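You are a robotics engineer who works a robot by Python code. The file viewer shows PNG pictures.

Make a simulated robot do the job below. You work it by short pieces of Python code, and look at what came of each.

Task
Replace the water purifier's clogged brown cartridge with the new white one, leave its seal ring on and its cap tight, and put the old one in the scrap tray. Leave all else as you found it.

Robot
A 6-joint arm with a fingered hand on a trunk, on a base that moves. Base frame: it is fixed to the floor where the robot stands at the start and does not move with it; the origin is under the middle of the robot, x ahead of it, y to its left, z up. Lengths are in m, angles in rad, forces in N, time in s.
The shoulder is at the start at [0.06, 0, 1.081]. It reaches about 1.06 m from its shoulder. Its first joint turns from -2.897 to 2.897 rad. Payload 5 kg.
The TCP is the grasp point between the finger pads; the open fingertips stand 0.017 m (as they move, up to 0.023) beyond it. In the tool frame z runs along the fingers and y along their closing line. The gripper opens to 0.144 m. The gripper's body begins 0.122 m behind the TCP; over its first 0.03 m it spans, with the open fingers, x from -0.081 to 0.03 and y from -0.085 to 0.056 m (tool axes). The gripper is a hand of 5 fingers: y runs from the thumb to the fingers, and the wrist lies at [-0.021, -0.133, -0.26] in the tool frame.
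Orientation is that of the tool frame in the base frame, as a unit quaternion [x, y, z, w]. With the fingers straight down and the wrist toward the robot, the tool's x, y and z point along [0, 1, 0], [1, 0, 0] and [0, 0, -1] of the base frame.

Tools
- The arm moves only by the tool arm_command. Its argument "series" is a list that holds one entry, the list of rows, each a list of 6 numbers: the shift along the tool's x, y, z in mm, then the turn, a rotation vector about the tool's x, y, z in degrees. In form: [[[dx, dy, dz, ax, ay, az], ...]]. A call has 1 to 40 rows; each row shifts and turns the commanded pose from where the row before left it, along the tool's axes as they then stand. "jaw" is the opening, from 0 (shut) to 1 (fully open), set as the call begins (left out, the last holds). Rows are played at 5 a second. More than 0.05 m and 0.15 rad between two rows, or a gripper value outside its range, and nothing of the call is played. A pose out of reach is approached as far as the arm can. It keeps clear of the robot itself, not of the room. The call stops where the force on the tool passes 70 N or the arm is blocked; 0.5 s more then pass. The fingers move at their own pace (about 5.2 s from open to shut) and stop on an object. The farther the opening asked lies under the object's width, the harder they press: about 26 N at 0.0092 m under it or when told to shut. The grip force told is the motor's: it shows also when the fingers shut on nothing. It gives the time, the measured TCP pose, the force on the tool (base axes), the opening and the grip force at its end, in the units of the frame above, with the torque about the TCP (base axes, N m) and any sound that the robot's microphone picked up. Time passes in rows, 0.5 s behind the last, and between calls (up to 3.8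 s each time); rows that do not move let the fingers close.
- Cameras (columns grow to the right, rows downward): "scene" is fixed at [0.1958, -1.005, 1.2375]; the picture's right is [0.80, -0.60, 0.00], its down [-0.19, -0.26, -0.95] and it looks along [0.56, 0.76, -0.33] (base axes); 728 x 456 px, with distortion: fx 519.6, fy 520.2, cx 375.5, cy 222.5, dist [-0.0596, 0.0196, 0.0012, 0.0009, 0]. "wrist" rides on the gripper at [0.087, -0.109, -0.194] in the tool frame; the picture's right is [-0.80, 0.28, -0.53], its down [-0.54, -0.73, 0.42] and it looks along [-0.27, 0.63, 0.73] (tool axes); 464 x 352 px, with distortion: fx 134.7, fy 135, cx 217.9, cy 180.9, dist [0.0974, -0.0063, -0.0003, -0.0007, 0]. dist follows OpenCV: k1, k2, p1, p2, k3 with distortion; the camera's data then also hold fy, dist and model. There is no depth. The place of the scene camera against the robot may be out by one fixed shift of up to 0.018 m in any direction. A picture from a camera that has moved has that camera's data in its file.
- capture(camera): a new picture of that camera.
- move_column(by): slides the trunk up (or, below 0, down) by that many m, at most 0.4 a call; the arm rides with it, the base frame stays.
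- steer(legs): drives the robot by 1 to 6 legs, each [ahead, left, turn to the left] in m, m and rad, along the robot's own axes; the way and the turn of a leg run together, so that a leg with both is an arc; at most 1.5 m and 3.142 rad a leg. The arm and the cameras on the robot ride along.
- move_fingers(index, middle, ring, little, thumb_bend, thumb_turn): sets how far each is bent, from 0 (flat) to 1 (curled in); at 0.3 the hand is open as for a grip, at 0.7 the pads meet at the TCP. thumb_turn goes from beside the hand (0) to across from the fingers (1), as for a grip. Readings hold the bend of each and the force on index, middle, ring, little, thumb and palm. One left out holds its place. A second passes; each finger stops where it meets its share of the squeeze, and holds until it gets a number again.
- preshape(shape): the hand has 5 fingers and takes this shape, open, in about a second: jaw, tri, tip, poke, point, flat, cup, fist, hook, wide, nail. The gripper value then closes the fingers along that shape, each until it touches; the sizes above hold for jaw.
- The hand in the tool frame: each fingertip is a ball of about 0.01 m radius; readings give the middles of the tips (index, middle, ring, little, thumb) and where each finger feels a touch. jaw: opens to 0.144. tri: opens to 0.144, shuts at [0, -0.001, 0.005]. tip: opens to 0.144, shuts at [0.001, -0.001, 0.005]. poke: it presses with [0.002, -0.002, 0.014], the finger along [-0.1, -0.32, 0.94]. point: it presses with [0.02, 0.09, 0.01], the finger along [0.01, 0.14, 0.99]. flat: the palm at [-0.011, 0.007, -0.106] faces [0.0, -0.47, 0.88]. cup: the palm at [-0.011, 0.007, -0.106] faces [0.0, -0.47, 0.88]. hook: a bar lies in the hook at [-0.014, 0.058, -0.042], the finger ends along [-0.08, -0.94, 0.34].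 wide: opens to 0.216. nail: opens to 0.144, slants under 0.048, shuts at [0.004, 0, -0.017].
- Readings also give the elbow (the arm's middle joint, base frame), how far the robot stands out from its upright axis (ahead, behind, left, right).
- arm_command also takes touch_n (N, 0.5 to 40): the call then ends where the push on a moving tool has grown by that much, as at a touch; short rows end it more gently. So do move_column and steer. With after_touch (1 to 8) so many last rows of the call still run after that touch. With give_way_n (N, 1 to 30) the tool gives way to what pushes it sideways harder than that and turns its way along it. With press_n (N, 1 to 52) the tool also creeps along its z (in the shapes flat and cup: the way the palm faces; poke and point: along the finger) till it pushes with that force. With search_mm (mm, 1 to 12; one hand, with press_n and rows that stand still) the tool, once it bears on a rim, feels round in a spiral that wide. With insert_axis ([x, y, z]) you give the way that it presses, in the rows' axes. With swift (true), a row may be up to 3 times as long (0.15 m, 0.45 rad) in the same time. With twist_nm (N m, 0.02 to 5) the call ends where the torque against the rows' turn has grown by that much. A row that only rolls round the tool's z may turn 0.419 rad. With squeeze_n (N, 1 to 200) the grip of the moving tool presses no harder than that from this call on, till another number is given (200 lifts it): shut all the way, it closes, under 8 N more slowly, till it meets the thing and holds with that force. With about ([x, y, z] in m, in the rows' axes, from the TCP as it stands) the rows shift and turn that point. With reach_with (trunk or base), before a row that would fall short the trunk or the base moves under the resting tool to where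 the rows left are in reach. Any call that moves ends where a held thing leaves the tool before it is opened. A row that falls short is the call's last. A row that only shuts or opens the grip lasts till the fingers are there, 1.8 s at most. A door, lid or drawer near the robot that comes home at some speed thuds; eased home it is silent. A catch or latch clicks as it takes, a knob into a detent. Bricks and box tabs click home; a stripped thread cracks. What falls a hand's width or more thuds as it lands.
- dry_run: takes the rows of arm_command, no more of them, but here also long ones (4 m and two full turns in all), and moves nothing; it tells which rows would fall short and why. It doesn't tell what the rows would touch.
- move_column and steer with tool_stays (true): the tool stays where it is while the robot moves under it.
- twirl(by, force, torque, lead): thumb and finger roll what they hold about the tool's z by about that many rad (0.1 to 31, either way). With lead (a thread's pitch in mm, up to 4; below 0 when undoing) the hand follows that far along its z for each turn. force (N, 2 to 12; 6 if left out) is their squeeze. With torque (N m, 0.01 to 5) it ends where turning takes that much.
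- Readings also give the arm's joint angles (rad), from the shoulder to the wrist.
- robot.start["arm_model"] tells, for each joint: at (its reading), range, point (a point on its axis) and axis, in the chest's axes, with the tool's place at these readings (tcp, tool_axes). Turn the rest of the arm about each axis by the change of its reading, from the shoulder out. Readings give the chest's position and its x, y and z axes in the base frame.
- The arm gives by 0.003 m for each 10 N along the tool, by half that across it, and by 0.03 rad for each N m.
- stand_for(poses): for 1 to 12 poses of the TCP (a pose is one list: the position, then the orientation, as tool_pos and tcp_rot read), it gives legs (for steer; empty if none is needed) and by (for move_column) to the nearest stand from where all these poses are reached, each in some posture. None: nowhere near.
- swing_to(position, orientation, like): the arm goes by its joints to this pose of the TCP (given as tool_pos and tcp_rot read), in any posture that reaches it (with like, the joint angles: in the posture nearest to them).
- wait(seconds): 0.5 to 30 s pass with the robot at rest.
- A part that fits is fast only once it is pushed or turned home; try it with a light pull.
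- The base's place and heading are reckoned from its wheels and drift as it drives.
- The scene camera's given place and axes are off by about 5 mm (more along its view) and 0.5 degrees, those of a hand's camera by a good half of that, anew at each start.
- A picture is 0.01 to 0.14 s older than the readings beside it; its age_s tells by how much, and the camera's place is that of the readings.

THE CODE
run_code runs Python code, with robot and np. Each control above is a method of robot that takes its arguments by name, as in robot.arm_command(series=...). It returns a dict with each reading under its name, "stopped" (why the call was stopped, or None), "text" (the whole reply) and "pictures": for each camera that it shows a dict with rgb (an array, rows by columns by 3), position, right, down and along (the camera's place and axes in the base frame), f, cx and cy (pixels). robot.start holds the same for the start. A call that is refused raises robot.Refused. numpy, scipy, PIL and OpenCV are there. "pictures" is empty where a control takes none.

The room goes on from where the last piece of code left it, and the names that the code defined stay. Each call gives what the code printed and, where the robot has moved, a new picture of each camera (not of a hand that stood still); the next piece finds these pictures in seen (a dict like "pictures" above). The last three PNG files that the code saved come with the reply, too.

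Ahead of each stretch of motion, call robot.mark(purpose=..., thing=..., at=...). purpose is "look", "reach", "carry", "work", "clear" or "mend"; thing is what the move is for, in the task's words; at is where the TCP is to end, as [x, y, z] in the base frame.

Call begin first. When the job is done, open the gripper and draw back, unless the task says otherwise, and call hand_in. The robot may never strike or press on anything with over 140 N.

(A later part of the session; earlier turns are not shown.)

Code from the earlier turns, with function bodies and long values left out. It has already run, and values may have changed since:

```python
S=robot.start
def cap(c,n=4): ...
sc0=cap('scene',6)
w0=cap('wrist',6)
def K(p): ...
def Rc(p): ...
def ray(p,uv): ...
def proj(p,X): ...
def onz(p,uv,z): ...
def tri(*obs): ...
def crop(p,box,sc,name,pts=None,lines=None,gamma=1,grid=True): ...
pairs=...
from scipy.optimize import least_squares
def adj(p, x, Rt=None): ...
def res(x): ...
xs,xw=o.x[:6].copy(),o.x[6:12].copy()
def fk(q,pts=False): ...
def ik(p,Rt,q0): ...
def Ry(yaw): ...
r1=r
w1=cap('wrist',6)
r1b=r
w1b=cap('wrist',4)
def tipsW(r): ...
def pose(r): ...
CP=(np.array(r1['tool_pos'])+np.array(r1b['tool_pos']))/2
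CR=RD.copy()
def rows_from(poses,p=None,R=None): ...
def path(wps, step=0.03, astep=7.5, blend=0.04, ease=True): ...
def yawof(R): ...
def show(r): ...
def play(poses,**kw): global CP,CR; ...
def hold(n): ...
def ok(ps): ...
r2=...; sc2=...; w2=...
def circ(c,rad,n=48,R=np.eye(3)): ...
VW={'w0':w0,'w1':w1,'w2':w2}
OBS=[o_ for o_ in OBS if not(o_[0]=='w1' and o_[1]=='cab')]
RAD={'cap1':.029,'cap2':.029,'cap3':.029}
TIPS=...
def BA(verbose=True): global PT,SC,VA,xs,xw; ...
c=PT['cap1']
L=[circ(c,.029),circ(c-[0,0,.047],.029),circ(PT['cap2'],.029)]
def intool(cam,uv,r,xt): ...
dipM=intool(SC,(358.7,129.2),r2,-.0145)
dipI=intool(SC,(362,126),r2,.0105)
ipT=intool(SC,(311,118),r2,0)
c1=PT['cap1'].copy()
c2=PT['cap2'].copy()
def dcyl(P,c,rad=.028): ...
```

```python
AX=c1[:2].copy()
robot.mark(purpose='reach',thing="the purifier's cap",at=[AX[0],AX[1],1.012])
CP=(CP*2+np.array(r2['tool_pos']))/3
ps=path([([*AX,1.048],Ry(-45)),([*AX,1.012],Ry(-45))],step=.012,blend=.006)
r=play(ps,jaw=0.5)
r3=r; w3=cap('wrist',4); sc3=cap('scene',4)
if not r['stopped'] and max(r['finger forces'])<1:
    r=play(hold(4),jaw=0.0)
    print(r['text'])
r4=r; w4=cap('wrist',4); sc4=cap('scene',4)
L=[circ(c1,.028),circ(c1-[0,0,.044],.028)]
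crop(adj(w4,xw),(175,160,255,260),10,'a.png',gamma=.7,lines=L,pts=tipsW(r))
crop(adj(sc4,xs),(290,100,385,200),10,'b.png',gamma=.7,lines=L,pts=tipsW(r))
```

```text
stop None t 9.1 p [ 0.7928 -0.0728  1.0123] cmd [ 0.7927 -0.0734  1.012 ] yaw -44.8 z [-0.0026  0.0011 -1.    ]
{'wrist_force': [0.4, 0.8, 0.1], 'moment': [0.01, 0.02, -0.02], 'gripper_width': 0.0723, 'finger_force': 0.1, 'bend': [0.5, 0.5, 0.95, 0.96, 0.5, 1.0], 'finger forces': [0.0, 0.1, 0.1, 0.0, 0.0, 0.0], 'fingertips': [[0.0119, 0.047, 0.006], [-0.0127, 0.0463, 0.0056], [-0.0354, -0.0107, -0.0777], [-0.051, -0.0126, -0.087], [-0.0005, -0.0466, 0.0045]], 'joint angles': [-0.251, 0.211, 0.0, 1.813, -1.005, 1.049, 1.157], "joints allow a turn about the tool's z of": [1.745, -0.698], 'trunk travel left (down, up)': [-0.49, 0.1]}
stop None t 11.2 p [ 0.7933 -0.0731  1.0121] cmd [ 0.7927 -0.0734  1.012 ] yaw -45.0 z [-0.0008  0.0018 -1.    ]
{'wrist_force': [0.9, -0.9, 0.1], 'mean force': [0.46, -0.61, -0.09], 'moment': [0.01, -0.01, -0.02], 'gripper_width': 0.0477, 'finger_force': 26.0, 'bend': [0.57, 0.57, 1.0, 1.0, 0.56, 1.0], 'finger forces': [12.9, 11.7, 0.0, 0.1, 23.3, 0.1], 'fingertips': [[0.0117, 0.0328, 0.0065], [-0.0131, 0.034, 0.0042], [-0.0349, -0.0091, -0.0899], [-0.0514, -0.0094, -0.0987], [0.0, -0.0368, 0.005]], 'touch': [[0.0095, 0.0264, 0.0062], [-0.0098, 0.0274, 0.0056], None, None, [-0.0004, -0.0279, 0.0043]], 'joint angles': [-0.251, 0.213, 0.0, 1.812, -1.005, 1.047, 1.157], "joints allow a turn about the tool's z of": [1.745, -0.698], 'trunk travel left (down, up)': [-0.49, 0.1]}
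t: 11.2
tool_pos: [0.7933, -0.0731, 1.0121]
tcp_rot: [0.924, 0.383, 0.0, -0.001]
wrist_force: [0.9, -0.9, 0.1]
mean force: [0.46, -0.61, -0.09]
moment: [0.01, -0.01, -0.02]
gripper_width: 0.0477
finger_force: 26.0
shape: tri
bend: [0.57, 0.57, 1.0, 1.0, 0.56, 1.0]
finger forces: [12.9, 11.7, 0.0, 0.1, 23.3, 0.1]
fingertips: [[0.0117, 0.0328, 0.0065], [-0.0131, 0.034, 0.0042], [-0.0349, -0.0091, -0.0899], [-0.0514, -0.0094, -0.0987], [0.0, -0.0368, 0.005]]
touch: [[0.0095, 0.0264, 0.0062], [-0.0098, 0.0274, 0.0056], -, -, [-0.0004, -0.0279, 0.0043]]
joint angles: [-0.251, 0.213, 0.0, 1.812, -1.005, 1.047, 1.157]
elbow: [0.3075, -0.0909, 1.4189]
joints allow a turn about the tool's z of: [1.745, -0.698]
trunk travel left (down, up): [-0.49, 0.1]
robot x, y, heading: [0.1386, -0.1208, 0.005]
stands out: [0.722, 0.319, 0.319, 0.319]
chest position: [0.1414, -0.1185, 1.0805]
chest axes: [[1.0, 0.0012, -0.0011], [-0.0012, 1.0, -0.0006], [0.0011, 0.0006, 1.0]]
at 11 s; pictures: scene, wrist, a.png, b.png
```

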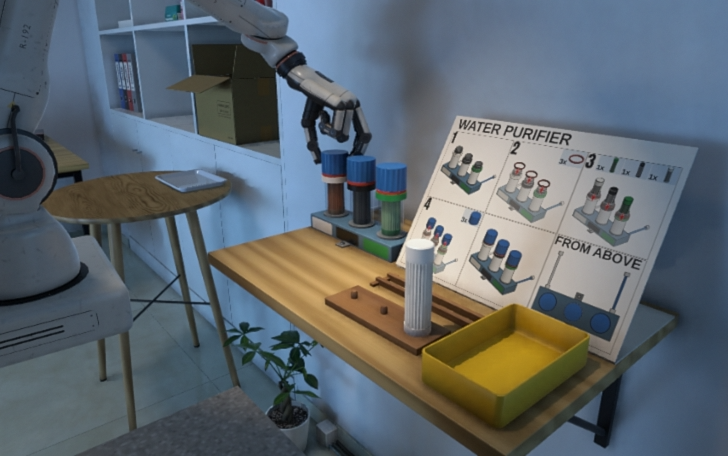

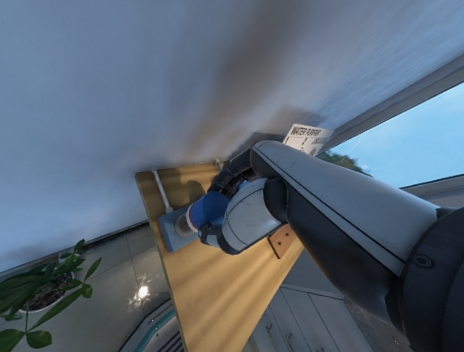

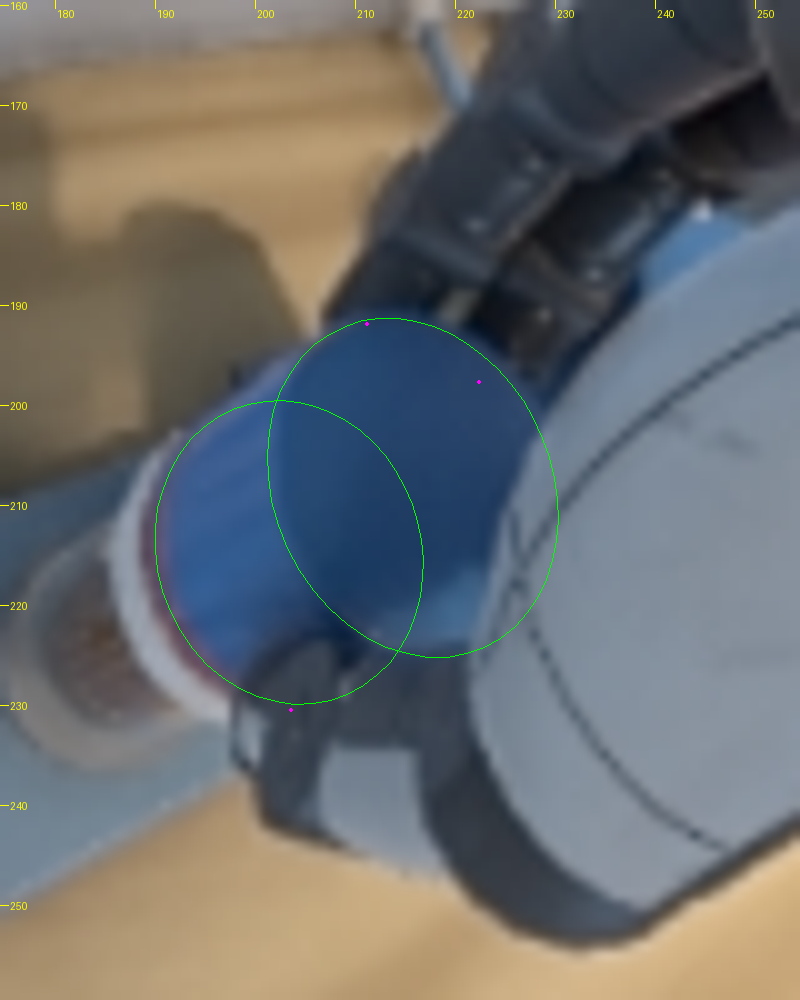

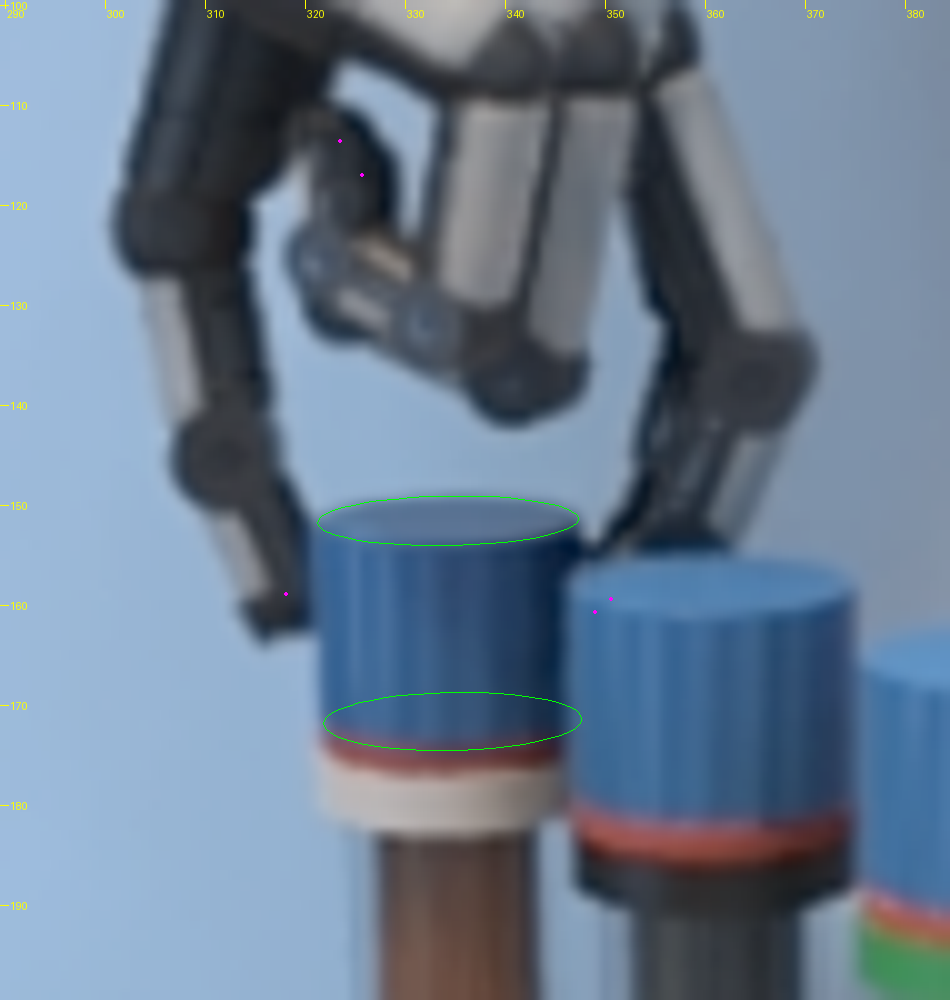

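```python
def turn(y0,y1,dz=0,step=7.5,xy=None):
    n=int(np.ceil(abs(y1-y0)/step)); out=[]
    tgt=CP.copy(); tgt[2]+=dz
    if xy is not None: tgt[:2]=xy
    for i in range(1,n+1):
        u=i/n; out.append((CP+(tgt-CP)*u,Ry(y0+(y1-y0)*u)))
    return out
ps=turn(-45,115,.0013)
print(robot.dry_run(series=[rows_from(ps)])['text'])
q=np.array(r['joint angles']); CH=np.array([0.1405,-0.1195,1.0805])
for p_,R_ in ps:
    q,e=ik(p_-CH,R_,q); print(round(yawof(R_)),q.round(2),round(e,4),fk(q,True)[2][5]+CH)
```

```text
every row is in reach
fingertips at the last pose, as now bent (base frame): [[0.768, -0.048, 1.009], [0.79, -0.037, 1.01], [0.828, -0.067, 1.104], [0.844, -0.06, 1.112], [0.808, -0.106, 1.01]]
-38 [-0.23  0.18  0.    1.85 -0.96  0.93  1.07] 0.0 [ 0.6743 -0.0086  1.2722]
-30 [-0.2   0.15  0.    1.89 -0.88  0.82  0.95] 0.0 [ 0.667  -0.0242  1.2723]
-23 [-0.17  0.13  0.    1.92 -0.79  0.72  0.8 ] 0.0 [ 0.6618 -0.0405  1.2724]
-16 [-0.13  0.12  0.    1.93 -0.65  0.63  0.6 ] 0.0 [ 0.6587 -0.0573  1.2724]
-9 [-0.1   0.11  0.    1.94 -0.47  0.56  0.35] 0.0 [ 0.6578 -0.0744  1.2725]
-1 [-0.06  0.11  0.    1.94 -0.25  0.52  0.04] 0.0 [ 0.659  -0.0915  1.2726]
6 [-0.02  0.12  0.    1.93 -0.02  0.52 -0.29] 0.0 [ 0.6623 -0.1083  1.2726]
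13 [ 0.01  0.13  0.    1.92  0.17  0.56 -0.62] 0.0 [ 0.6678 -0.1245  1.2727]
20 [ 0.04  0.15  0.    1.89  0.31  0.63 -0.9 ] 0.0 [ 0.6753 -0.1399  1.2727]
28 [ 0.07  0.18  0.    1.86  0.4   0.72 -1.14] 0.0 [ 0.6847 -0.1542  1.2728]
35 [ 0.1   0.21  0.    1.82  0.44  0.82 -1.34] 0.0 [ 0.6958 -0.1673  1.2729]
42 [ 0.12  0.25  0.    1.77  0.44  0.93 -1.51] 0.0 [ 0.7084 -0.1788  1.2729]
50 [ 0.13  0.29  0.    1.72  0.43  1.04 -1.66] 0.0 [ 0.7225 -0.1886  1.273 ]
57 [ 0.14  0.33  0.    1.66  0.4   1.15 -1.81] 0.0 [ 0.7376 -0.1966  1.273 ]
64 [ 0.15  0.37  0.    1.59  0.36  1.27 -1.94] 0.0 [ 0.7537 -0.2026  1.2731]
71 [ 0.15  0.42  0.    1.53  0.31  1.38 -2.06] 0.0 [ 0.7703 -0.2065  1.2732]
79 [ 0.15  0.47  0.    1.45  0.25  1.5  -2.19] 0.0 [ 0.7874 -0.2082  1.2732]
86 [ 0.15  0.52  0.    1.38  0.18  1.62 -2.31] 0.0 [ 0.8045 -0.2078  1.2733]
93 [ 0.14  0.57  0.    1.3   0.1   1.74 -2.44] 0.0 [ 0.8214 -0.2053  1.2733]
100 [ 0.13  0.62  0.    1.23  0.02  1.86 -2.57] 0.0 [ 0.8379 -0.2006  1.2734]
108 [ 0.11  0.67  0.    1.15 -0.07  1.98 -2.7 ] 0.0 [ 0.8536 -0.1938  1.2734]
115 [ 0.1   0.72  0.    1.07 -0.17  2.1  -2.85] 0.0 [ 0.8684 -0.1852  1.2735]
at 11 s; pictures: scene, wrist
```

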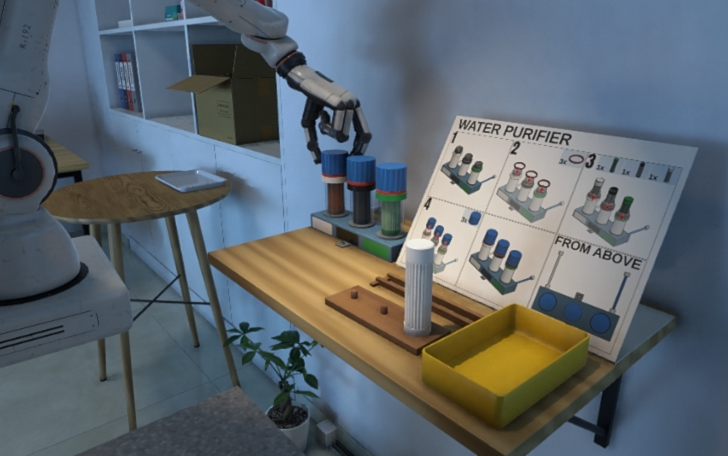

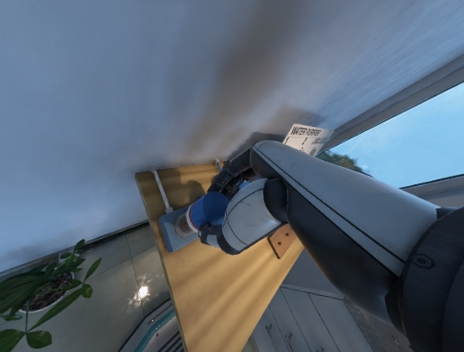

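```python
robot.mark(purpose='work',thing="the purifier's cap",at=[AX[0],AX[1],1.0135])
r=play(turn(-45,45,.0008,step=6),twist_nm=2.0)
r5=r; w5=cap('wrist',4); sc5=cap('scene',4)
crop(adj(w5,xw),(175,160,255,260),10,'a.png',gamma=.7,lines=L,pts=tipsW(r))
crop(adj(sc5,xs),(290,100,385,200),10,'b.png',gamma=.7,lines=L,pts=tipsW(r))
```

```text
stop None t 14.6 p [ 0.7935 -0.0728  1.0127] cmd [ 0.7927 -0.0734  1.0128] yaw 45.3 z [ 0.0055 -0.0023 -1.    ]
{'wrist_force': [-0.1, 0.6, -2.2], 'moment': [-0.03, 0.09, -0.05], 'gripper_width': 0.0474, 'finger_force': 26.2, 'bend': [0.57, 0.57, 1.0, 1.0, 0.56, 1.0], 'finger forces': [12.5, 11.9, 0.0, 0.1, 23.9, 0.1], 'fingertips': [[0.0117, 0.0328, 0.0065], [-0.0131, 0.0333, 0.0055], [-0.0363, -0.0064, -0.093], [-0.0531, -0.0071, -0.0999], [0.0007, -0.0356, 0.0046]], 'touch': [[0.0104, 0.0261, 0.0056], [-0.0093, 0.0271, 0.0055], None, None, [0.001, -0.0277, 0.0041]], 'joint angles': [0.124, 0.257, 0.0, 1.752, 0.442, 0.969, -1.578], "joints allow a turn about the tool's z of": [0.524, -1.222], 'trunk travel left (down, up)': [-0.49, 0.1]}
at 15 s; pictures: scene, wrist, a.png, b.png
```

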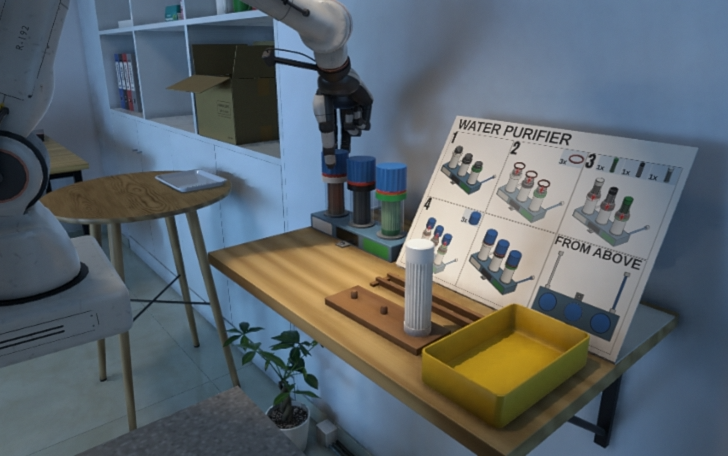

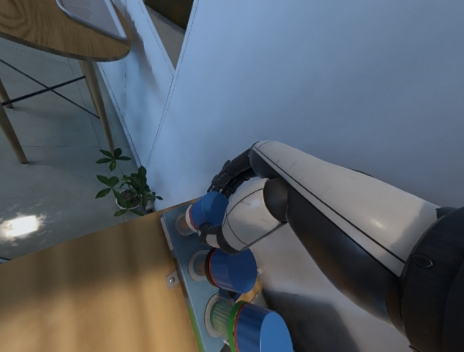

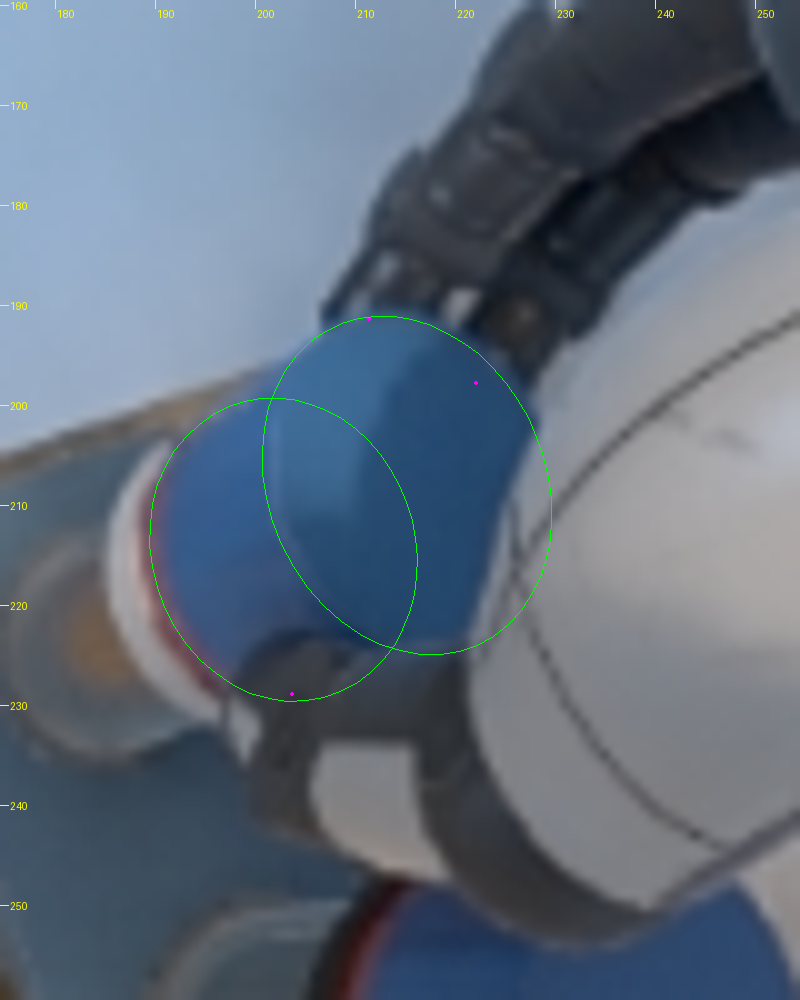

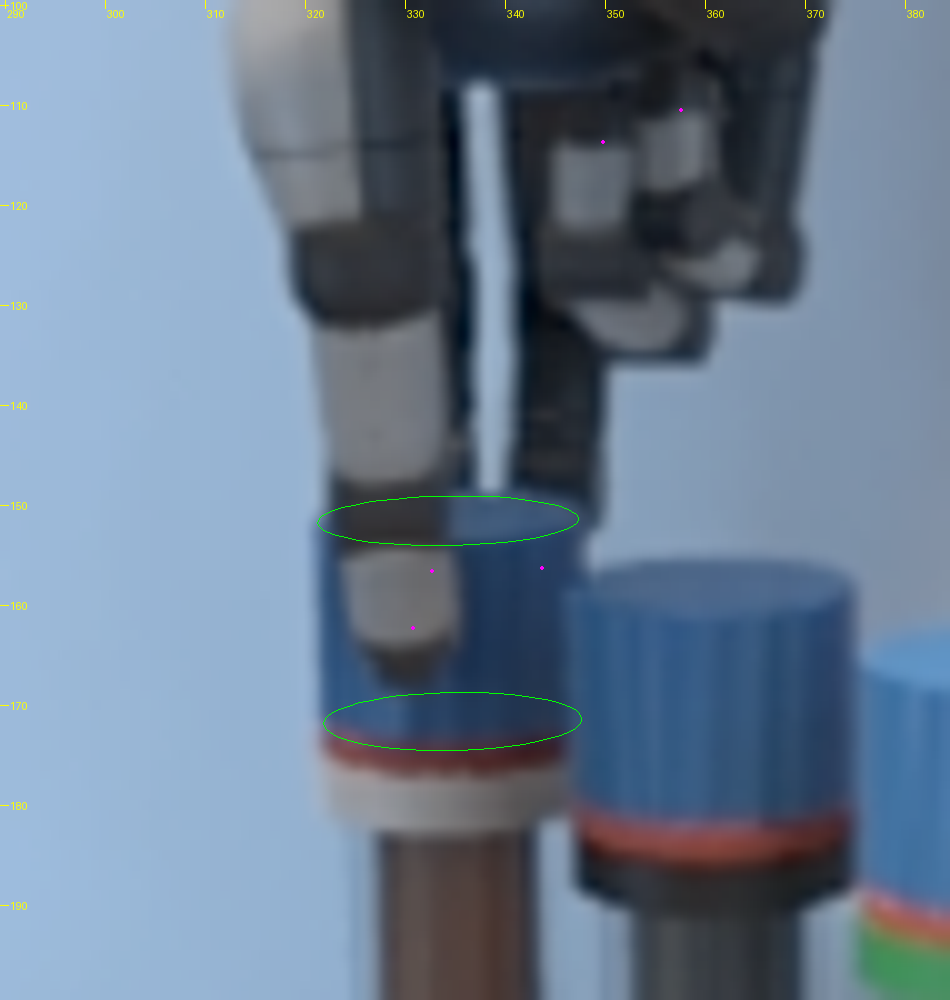

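```python
ps=turn(45,115,.0007,step=7.5); ps+= [ps[-1]]*2
r=play(ps,twist_nm=1.0)
r6=r; w6=cap('wrist',4); sc6=cap('scene',4)
crop(adj(w6,xw),(175,160,255,260),10,'a.png',gamma=.7,lines=L,pts=tipsW(r))
crop(adj(sc6,xs),(290,100,385,200),10,'b.png',gamma=.7,lines=L,pts=tipsW(r))
```

```text
stop None t 17.0 p [ 0.7925 -0.074   1.0137] cmd [ 0.7927 -0.0734  1.0135] yaw 115.0 z [ 0.002   0.0004 -1.    ]
{'wrist_force': [-2.5, -1.4, -3.6], 'mean force': [-2.44, -0.73, -3.29], 'moment': [0.04, 0.06, -0.03], 'gripper_width': 0.0468, 'finger_force': 25.7, 'bend': [0.57, 0.57, 1.0, 1.0, 0.56, 1.0], 'finger forces': [12.6, 12.5, 0.0, 0.0, 25.1, 0.0], 'fingertips': [[0.0117, 0.0328, 0.0065], [-0.0132, 0.0334, 0.0058], [-0.0363, -0.0064, -0.093], [-0.0531, -0.0071, -0.0999], [0.0007, -0.0356, 0.0046]], 'touch': [[0.0106, 0.0275, 0.0052], [-0.0096, 0.0273, 0.0062], None, None, [0.0004, -0.0277, 0.0044]], 'joint angles': [0.101, 0.707, 0.0, 1.077, -0.169, 2.101, -2.85], "joints allow a turn about the tool's z of": [1.745, 0.0], 'trunk travel left (down, up)': [-0.49, 0.1]}
at 17 s; pictures: scene, wrist, a.png, b.png
```

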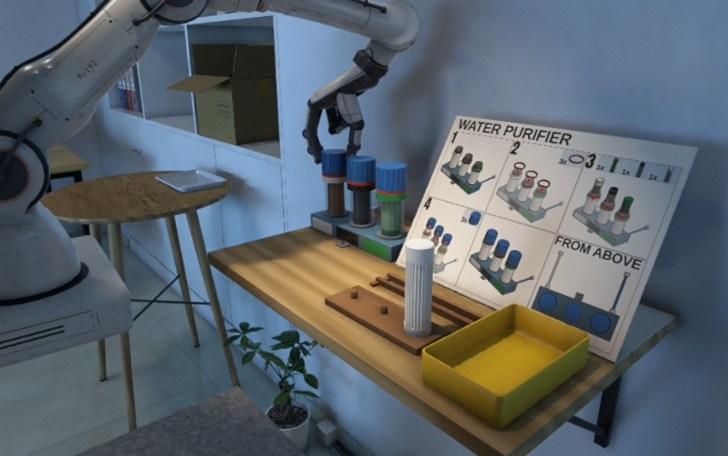

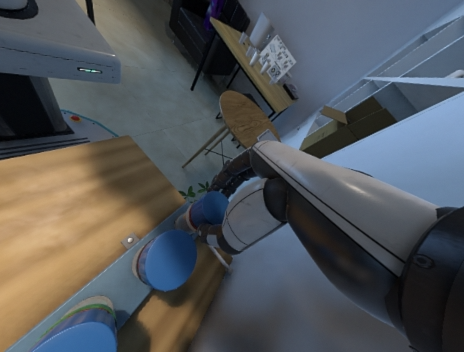

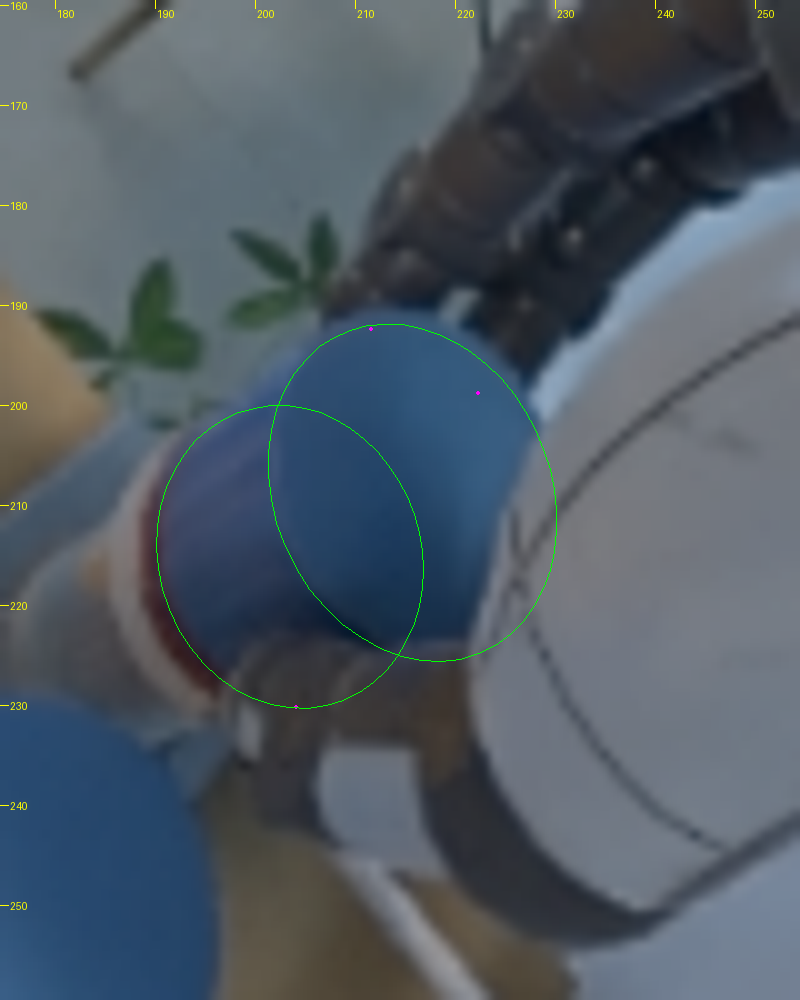

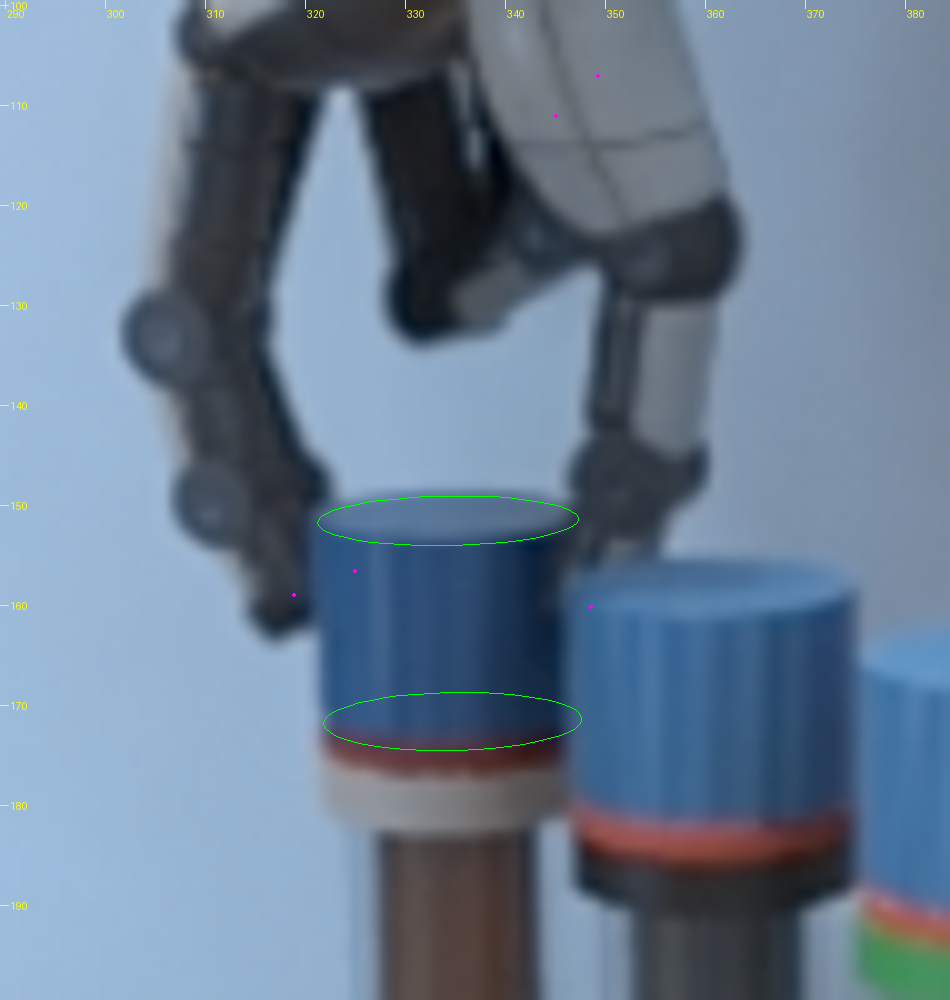

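```python
AX=np.array([0.7925,-0.0735])
ps=hold(3)+turn(115,-45,0,step=11,xy=AX)
r=play(ps,jaw=0.415)
if not r['stopped'] and max(r['finger forces'])<1:
    r=play(hold(2),jaw=0.0)
r7=r
```

```text
stop None t 22.6 p [ 0.7915 -0.0725  1.0141] cmd [ 0.7925 -0.0735  1.0135] yaw -45.0 z [ 0.0026 -0.0011 -1.    ]
{'wrist_force': [-0.4, 0.5, -0.6], 'moment': [0.0, -0.01, -0.03], 'gripper_width': 0.0589, 'finger_force': 0.0, 'bend': [0.53, 0.53, 0.95, 0.96, 0.53, 1.0], 'finger forces': [0.0, 0.0, 0.1, 0.1, 0.0, 0.1], 'fingertips': [[0.0133, 0.0399, 0.0059], [-0.0133, 0.0394, 0.0061], [-0.0354, -0.0099, -0.0778], [-0.0517, -0.0123, -0.0883], [-0.0001, -0.041, 0.0036]], 'joint angles': [-0.253, 0.206, 0.0, 1.815, -1.009, 1.051, 1.164], "joints allow a turn about the tool's z of": [1.745, -0.698], 'trunk travel left (down, up)': [-0.49, 0.1]}
stop None t 24.1 p [ 0.7916 -0.0727  1.0136] cmd [ 0.7925 -0.0735  1.0135] yaw -45.1 z [ 0.0026 -0.0011 -1.    ]
{'wrist_force': [-1.2, -1.3, -1.1], 'mean force': [0.12, -0.53, 0.08], 'moment': [0.01, -0.01, -0.03], 'gripper_width': 0.0474, 'finger_force': 25.4, 'bend': [0.57, 0.57, 1.0, 1.0, 0.56, 1.0], 'finger forces': [12.0, 13.7, 0.1, 0.1, 25.1, 0.0], 'fingertips': [[0.0129, 0.0341, 0.0054], [-0.0121, 0.0337, 0.0049], [-0.0349, -0.0094, -0.0893], [-0.0509, -0.0095, -0.0978], [-0.0003, -0.0349, 0.0041]], 'touch': [[0.0097, 0.0285, 0.0063], [-0.0106, 0.0286, 0.0048], None, None, [0.0006, -0.0275, 0.0042]], 'joint angles': [-0.253, 0.208, 0.0, 1.815, -1.011, 1.051, 1.162], "joints allow a turn about the tool's z of": [1.745, -0.698], 'trunk travel left (down, up)': [-0.49, 0.1]}
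at 24 s; pictures: scene, wrist
```

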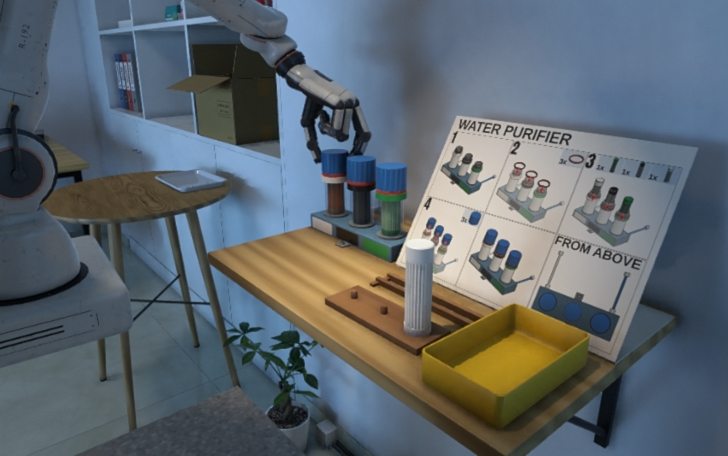

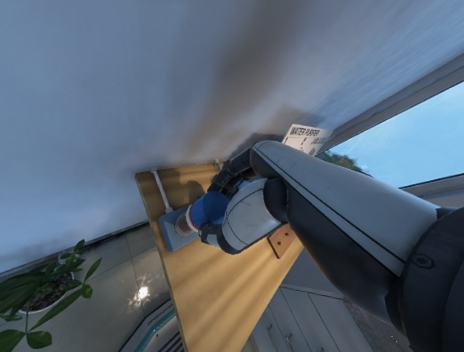

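```python
ps=turn(-45,115,.002,step=8); ps+= [ps[-1]]*2
r=play(ps,twist_nm=1.0)
r8=r; w8=cap('wrist',4); sc8=cap('scene',4)
crop(adj(w8,xw),(175,160,255,260),10,'a.png',gamma=.7,lines=L,pts=tipsW(r))
crop(adj(sc8,xs),(290,100,385,200),10,'b.png',gamma=.7,lines=L,pts=tipsW(r))
```

```text
stop None t 28.6 p [ 0.7921 -0.0739  1.016 ] cmd [ 0.7925 -0.0735  1.0155] yaw 114.8 z [ 0.0026  0.0067 -1.    ]
{'wrist_force': [-2.0, -1.2, -2.1], 'mean force': [-3.96, -3.06, -1.18], 'moment': [-0.08, 0.02, -0.05], 'gripper_width': 0.0465, 'finger_force': 26.2, 'bend': [0.57, 0.57, 1.0, 1.0, 0.56, 1.0], 'finger forces': [11.3, 11.9, 0.0, 0.0, 25.6, 0.0], 'fingertips': [[0.013, 0.0328, 0.0061], [-0.0133, 0.033, 0.0062], [-0.0351, -0.0061, -0.0935], [-0.0531, -0.007, -0.0998], [0.0002, -0.0361, 0.0035]], 'touch': [[0.0099, 0.0269, 0.0046], [-0.0103, 0.0275, 0.0062], None, None, [0.0005, -0.0278, 0.0039]], 'joint angles': [0.105, 0.709, 0.0, 1.073, -0.166, 2.108, -2.855], "joints allow a turn about the tool's z of": [1.745, 0.0], 'trunk travel left (down, up)': [-0.49, 0.1]}
at 29 s; pictures: scene, wrist, a.png, b.png
```

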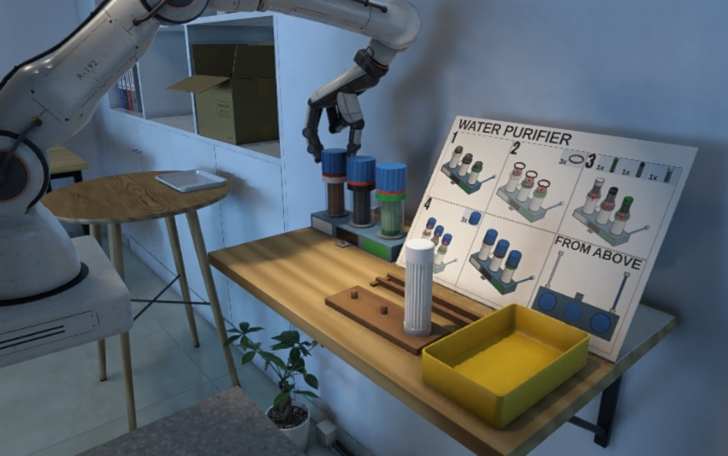

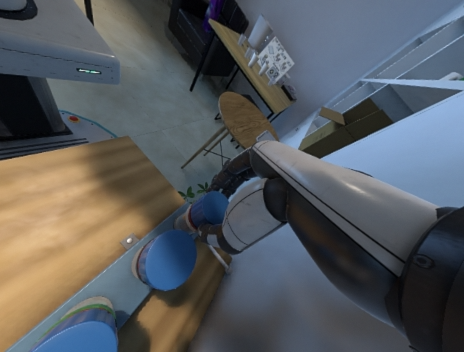

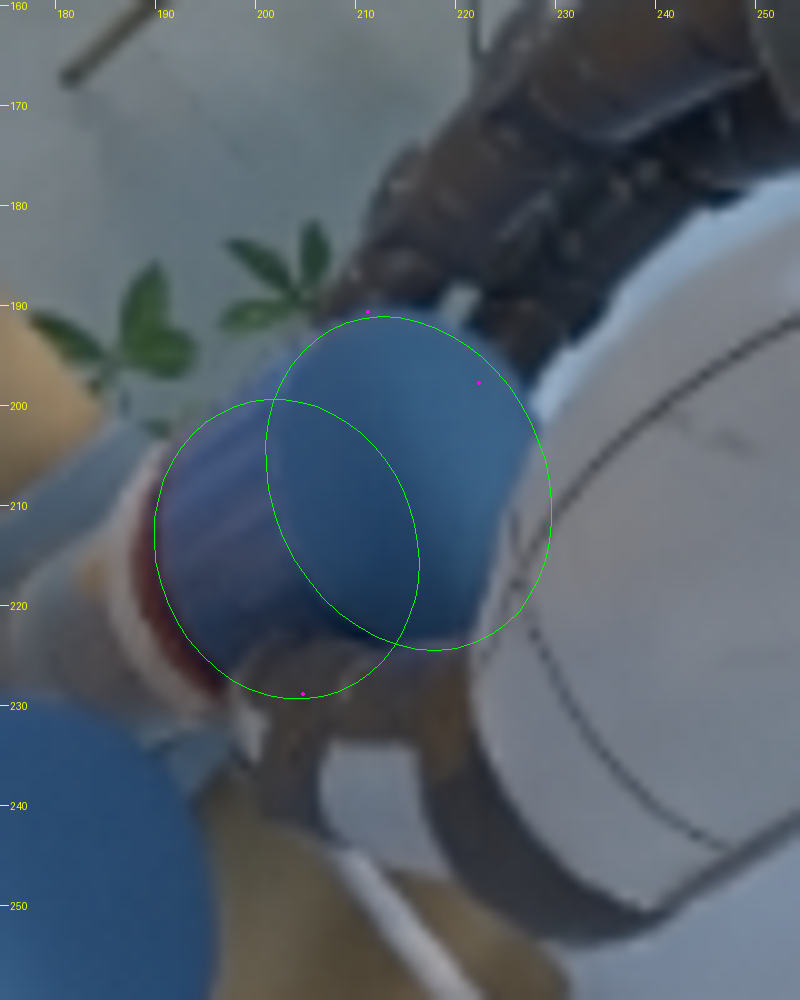

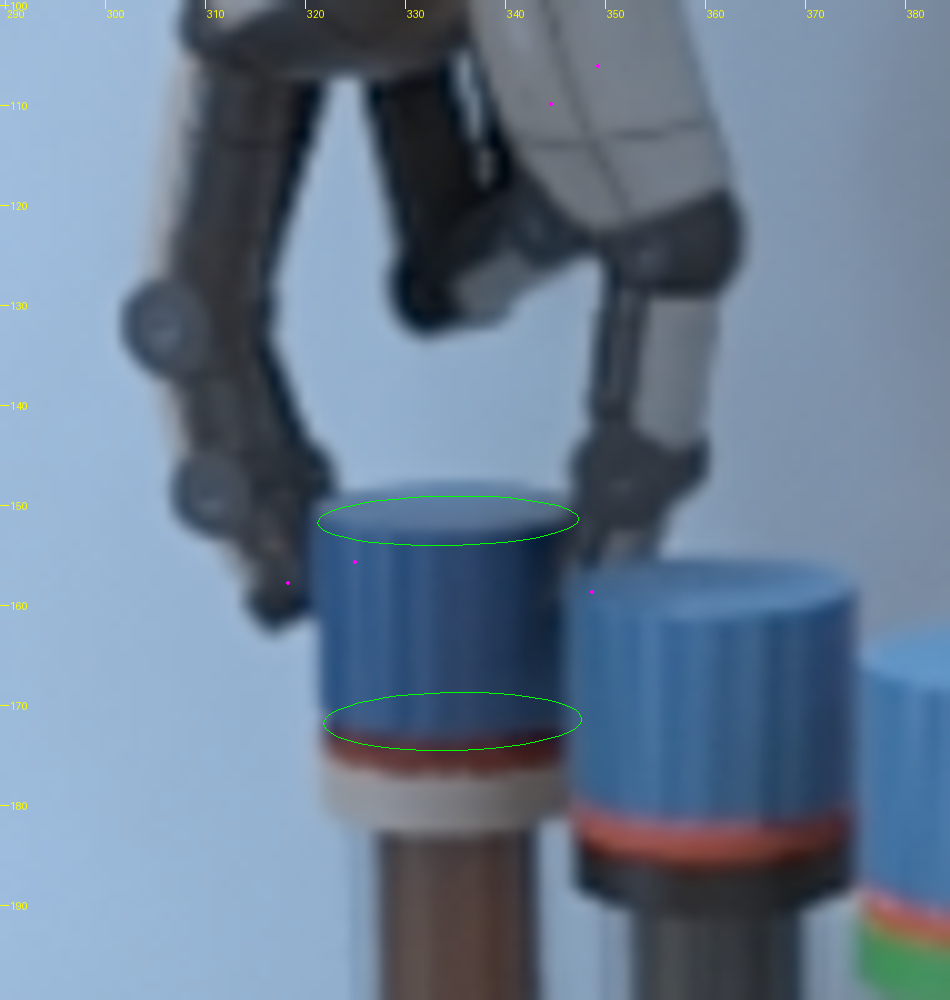

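```python
p0=CP.copy()
ps=[(p0+[-.0005,-.0004,dz],CR) for dz in (.001,.002,.003,.0045,.007,.010)]
r=play(ps,touch_n=7)
r9=r; w9=cap('wrist',4); sc9=cap('scene',4)
crop(adj(w9,xw),(175,160,255,260),10,'a.png',gamma=.7)
crop(adj(sc9,xs),(290,100,385,200),10,'b.png',gamma=.7)
```

```text
stop stopped in row 5: the force on the tool changed by as much as was asked; the commanded pose now lies on the row's line, as far along as the tool got t 30.1 p [ 0.7917 -0.0742  1.016 ] cmd [ 0.7917 -0.0742  1.016 ] yaw 114.8 z [-0.0009  0.0039 -1.    ]
{'wrist_force': [0.0, -1.4, -0.2], 'moment': [0.02, -0.02, -0.01], 'gripper_width': 0.0464, 'finger_force': 25.7, 'bend': [0.57, 0.57, 1.0, 1.0, 0.56, 1.0], 'finger forces': [10.9, 13.1, 0.1, 0.0, 25.4, 0.1], 'fingertips': [[0.013, 0.0328, 0.0061], [-0.013, 0.0339, 0.0057], [-0.0351, -0.0061, -0.0935], [-0.0531, -0.007, -0.0998], [0.0002, -0.0361, 0.0035]], 'touch': [[0.0101, 0.0265, 0.005], [-0.0099, 0.0275, 0.006], None, None, [-0.0002, -0.0276, 0.0034]], 'joint angles': [0.105, 0.709, 0.0, 1.073, -0.169, 2.11, -2.85], "joints allow a turn about the tool's z of": [1.745, 0.0], 'trunk travel left (down, up)': [-0.49, 0.1], 'stopped in row 5': "the force on the tool changed by as much as was asked; the commanded pose now lies on the row's line, as far along as the tool got"}
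at 30 s; pictures: scene, wrist, a.png, b.png
```

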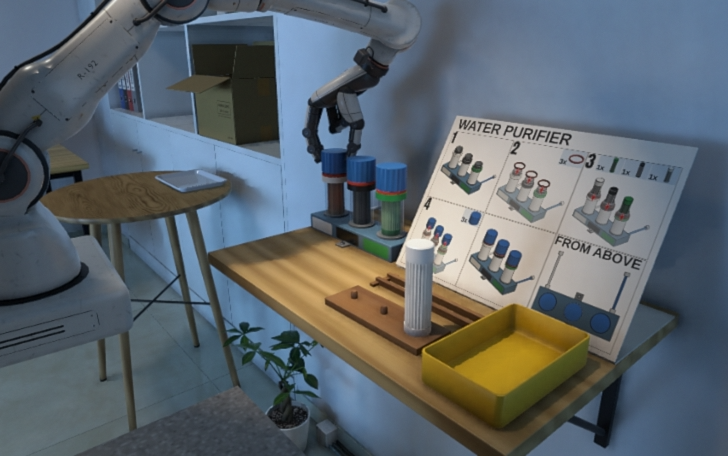

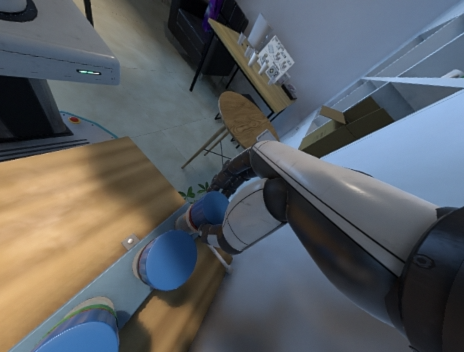

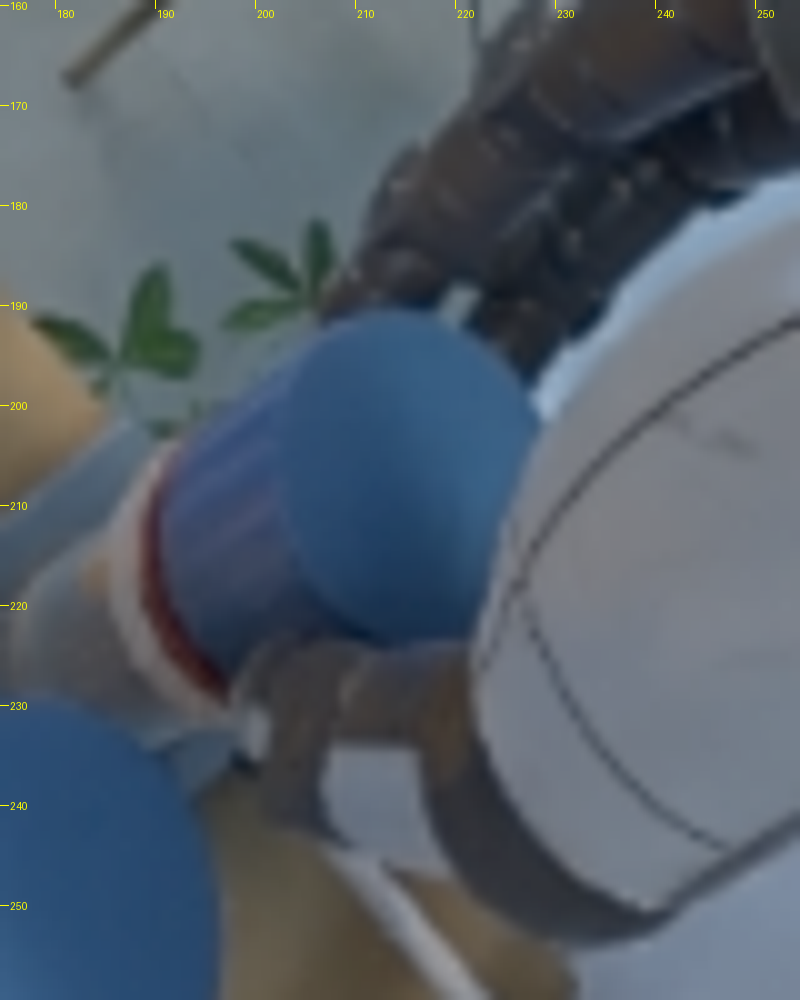

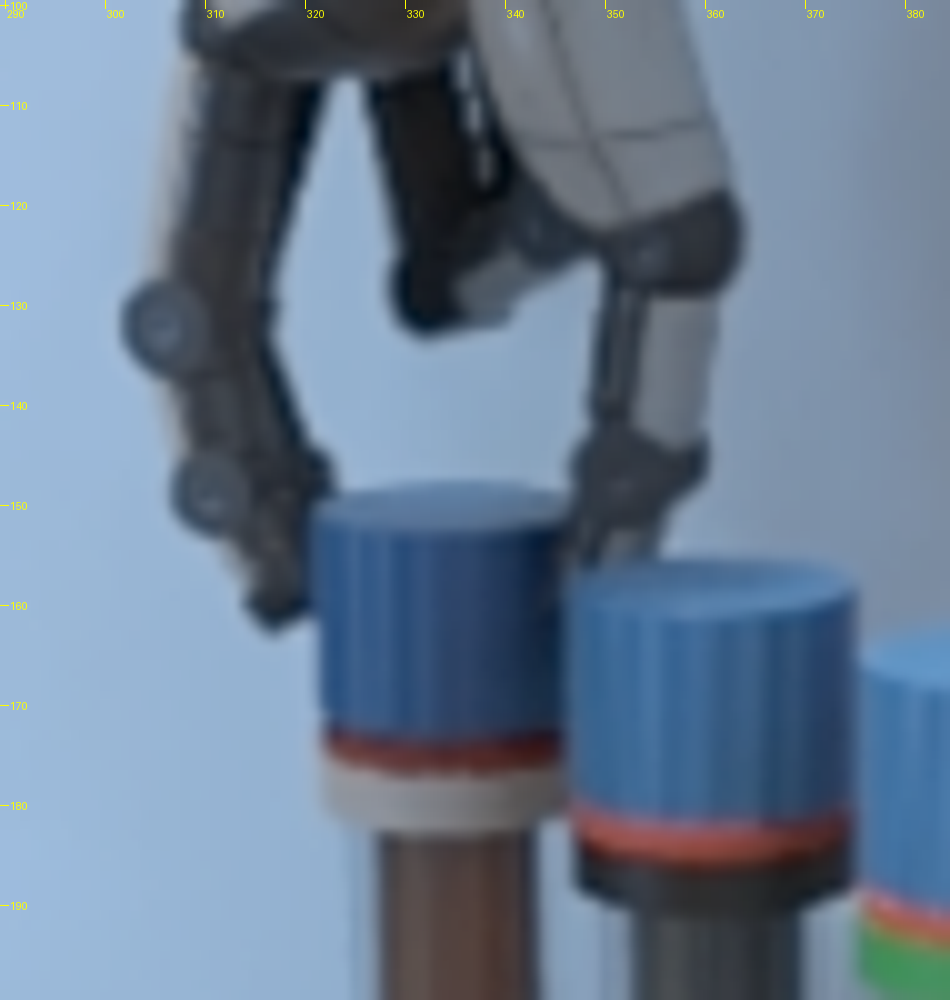

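```python
CP=np.array([0.7919,-0.0740,1.0159]); CR=Ry(115)
AX=np.array([0.7922,-0.0737])
ps=hold(3)+turn(115,-45,-.0005,step=11,xy=AX)
r=play(ps,jaw=0.415)
if not r['stopped'] and max(r['finger forces'])<1:
    r=play(hold(2),jaw=0.0)
    r10=r
    ps=turn(-45,50,.003,step=8); ps+= [ps[-1]]*2
    r=play(ps,twist_nm=1.0)
r11=r; w11=cap('wrist',4); sc11=cap('scene',4)
crop(adj(w11,xw),(175,160,255,260),10,'a.png',gamma=.7)
crop(adj(sc11,xs),(290,100,385,200),10,'b.png',gamma=.7)
```

```text
stop None t 35.1 p [ 0.7929 -0.0757  1.0162] cmd [ 0.7922 -0.0737  1.0154] yaw -45.1 z [ 0.  0. -1.]
{'wrist_force': [0.1, -0.2, 0.5], 'moment': [0.0, 0.0, -0.03], 'gripper_width': 0.0597, 'finger_force': 0.0, 'bend': [0.53, 0.53, 0.95, 0.96, 0.53, 1.0], 'finger forces': [0.1, 0.0, 0.0, 0.0, 0.1, 0.1], 'fingertips': [[0.011, 0.0406, 0.0051], [-0.0126, 0.0397, 0.0062], [-0.0353, -0.0095, -0.0788], [-0.0519, -0.0118, -0.088], [-0.0001, -0.0419, 0.0039]], 'joint angles': [-0.251, 0.204, 0.0, 1.812, -1.005, 1.056, 1.154], "joints allow a turn about the tool's z of": [1.745, -0.698], 'trunk travel left (down, up)': [-0.49, 0.1]}
stop None t 36.6 p [ 0.7926 -0.0756  1.0158] cmd [ 0.7922 -0.0737  1.0154] yaw -45.1 z [-0.0018 -0.0008 -1.    ]
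{'wrist_force': [-1.1, -0.1, -0.3], 'mean force': [-0.18, 0.17, 0.05], 'moment': [-0.02, -0.01, 0.01], 'gripper_width': 0.0484, 'finger_force': 26.3, 'bend': [0.56, 0.57, 1.0, 1.0, 0.56, 1.0], 'finger forces': [13.0, 11.7, 0.0, 0.0, 25.1, 0.0], 'fingertips': [[0.0126, 0.035, 0.005], [-0.0117, 0.0341, 0.0048], [-0.035, -0.0089, -0.0883], [-0.0517, -0.0095, -0.0955], [-0.0005, -0.0363, 0.0032]], 'touch': [[0.0114, 0.0274, 0.0048], [-0.0104, 0.027, 0.0046], None, None, [0.001, -0.028, 0.0041]], 'joint angles': [-0.251, 0.204, 0.0, 1.812, -1.007, 1.056, 1.15], "joints allow a turn about the tool's z of": [1.745, -0.698], 'trunk travel left (down, up)': [-0.49, 0.1]}
stop None t 39.6 p [ 0.7924 -0.0749  1.0179] cmd [ 0.7922 -0.0737  1.0184] yaw 50.2 z [ 0.0038 -0.0014 -1.    ]
{'wrist_force': [2.5, -1.1, -4.3], 'mean force': [2.53, -1.23, -4.34], 'moment': [0.02, 0.01, -0.01], 'gripper_width': 0.0482, 'finger_force': 26.5, 'bend': [0.56, 0.57, 1.0, 1.0, 0.57, 1.0], 'finger forces': [13.2, 11.8, 0.0, 0.0, 24.3, 0.0], 'fingertips': [[0.012, 0.035, 0.0055], [-0.013, 0.0339, 0.0048], [-0.0355, -0.0056, -0.0931], [-0.0531, -0.0071, -0.0992], [-0.0008, -0.0362, 0.0036]], 'touch': [[0.0107, 0.0279, 0.0047], [-0.0113, 0.0266, 0.0056], None, None, [-0.0003, -0.0277, 0.0039]], 'joint angles': [0.138, 0.279, 0.0, 1.71, 0.424, 1.058, -1.677], "joints allow a turn about the tool's z of": [0.698, -1.222], 'trunk travel left (down, up)': [-0.49, 0.1]}
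at 40 s; pictures: scene, wrist, a.png, b.png
```

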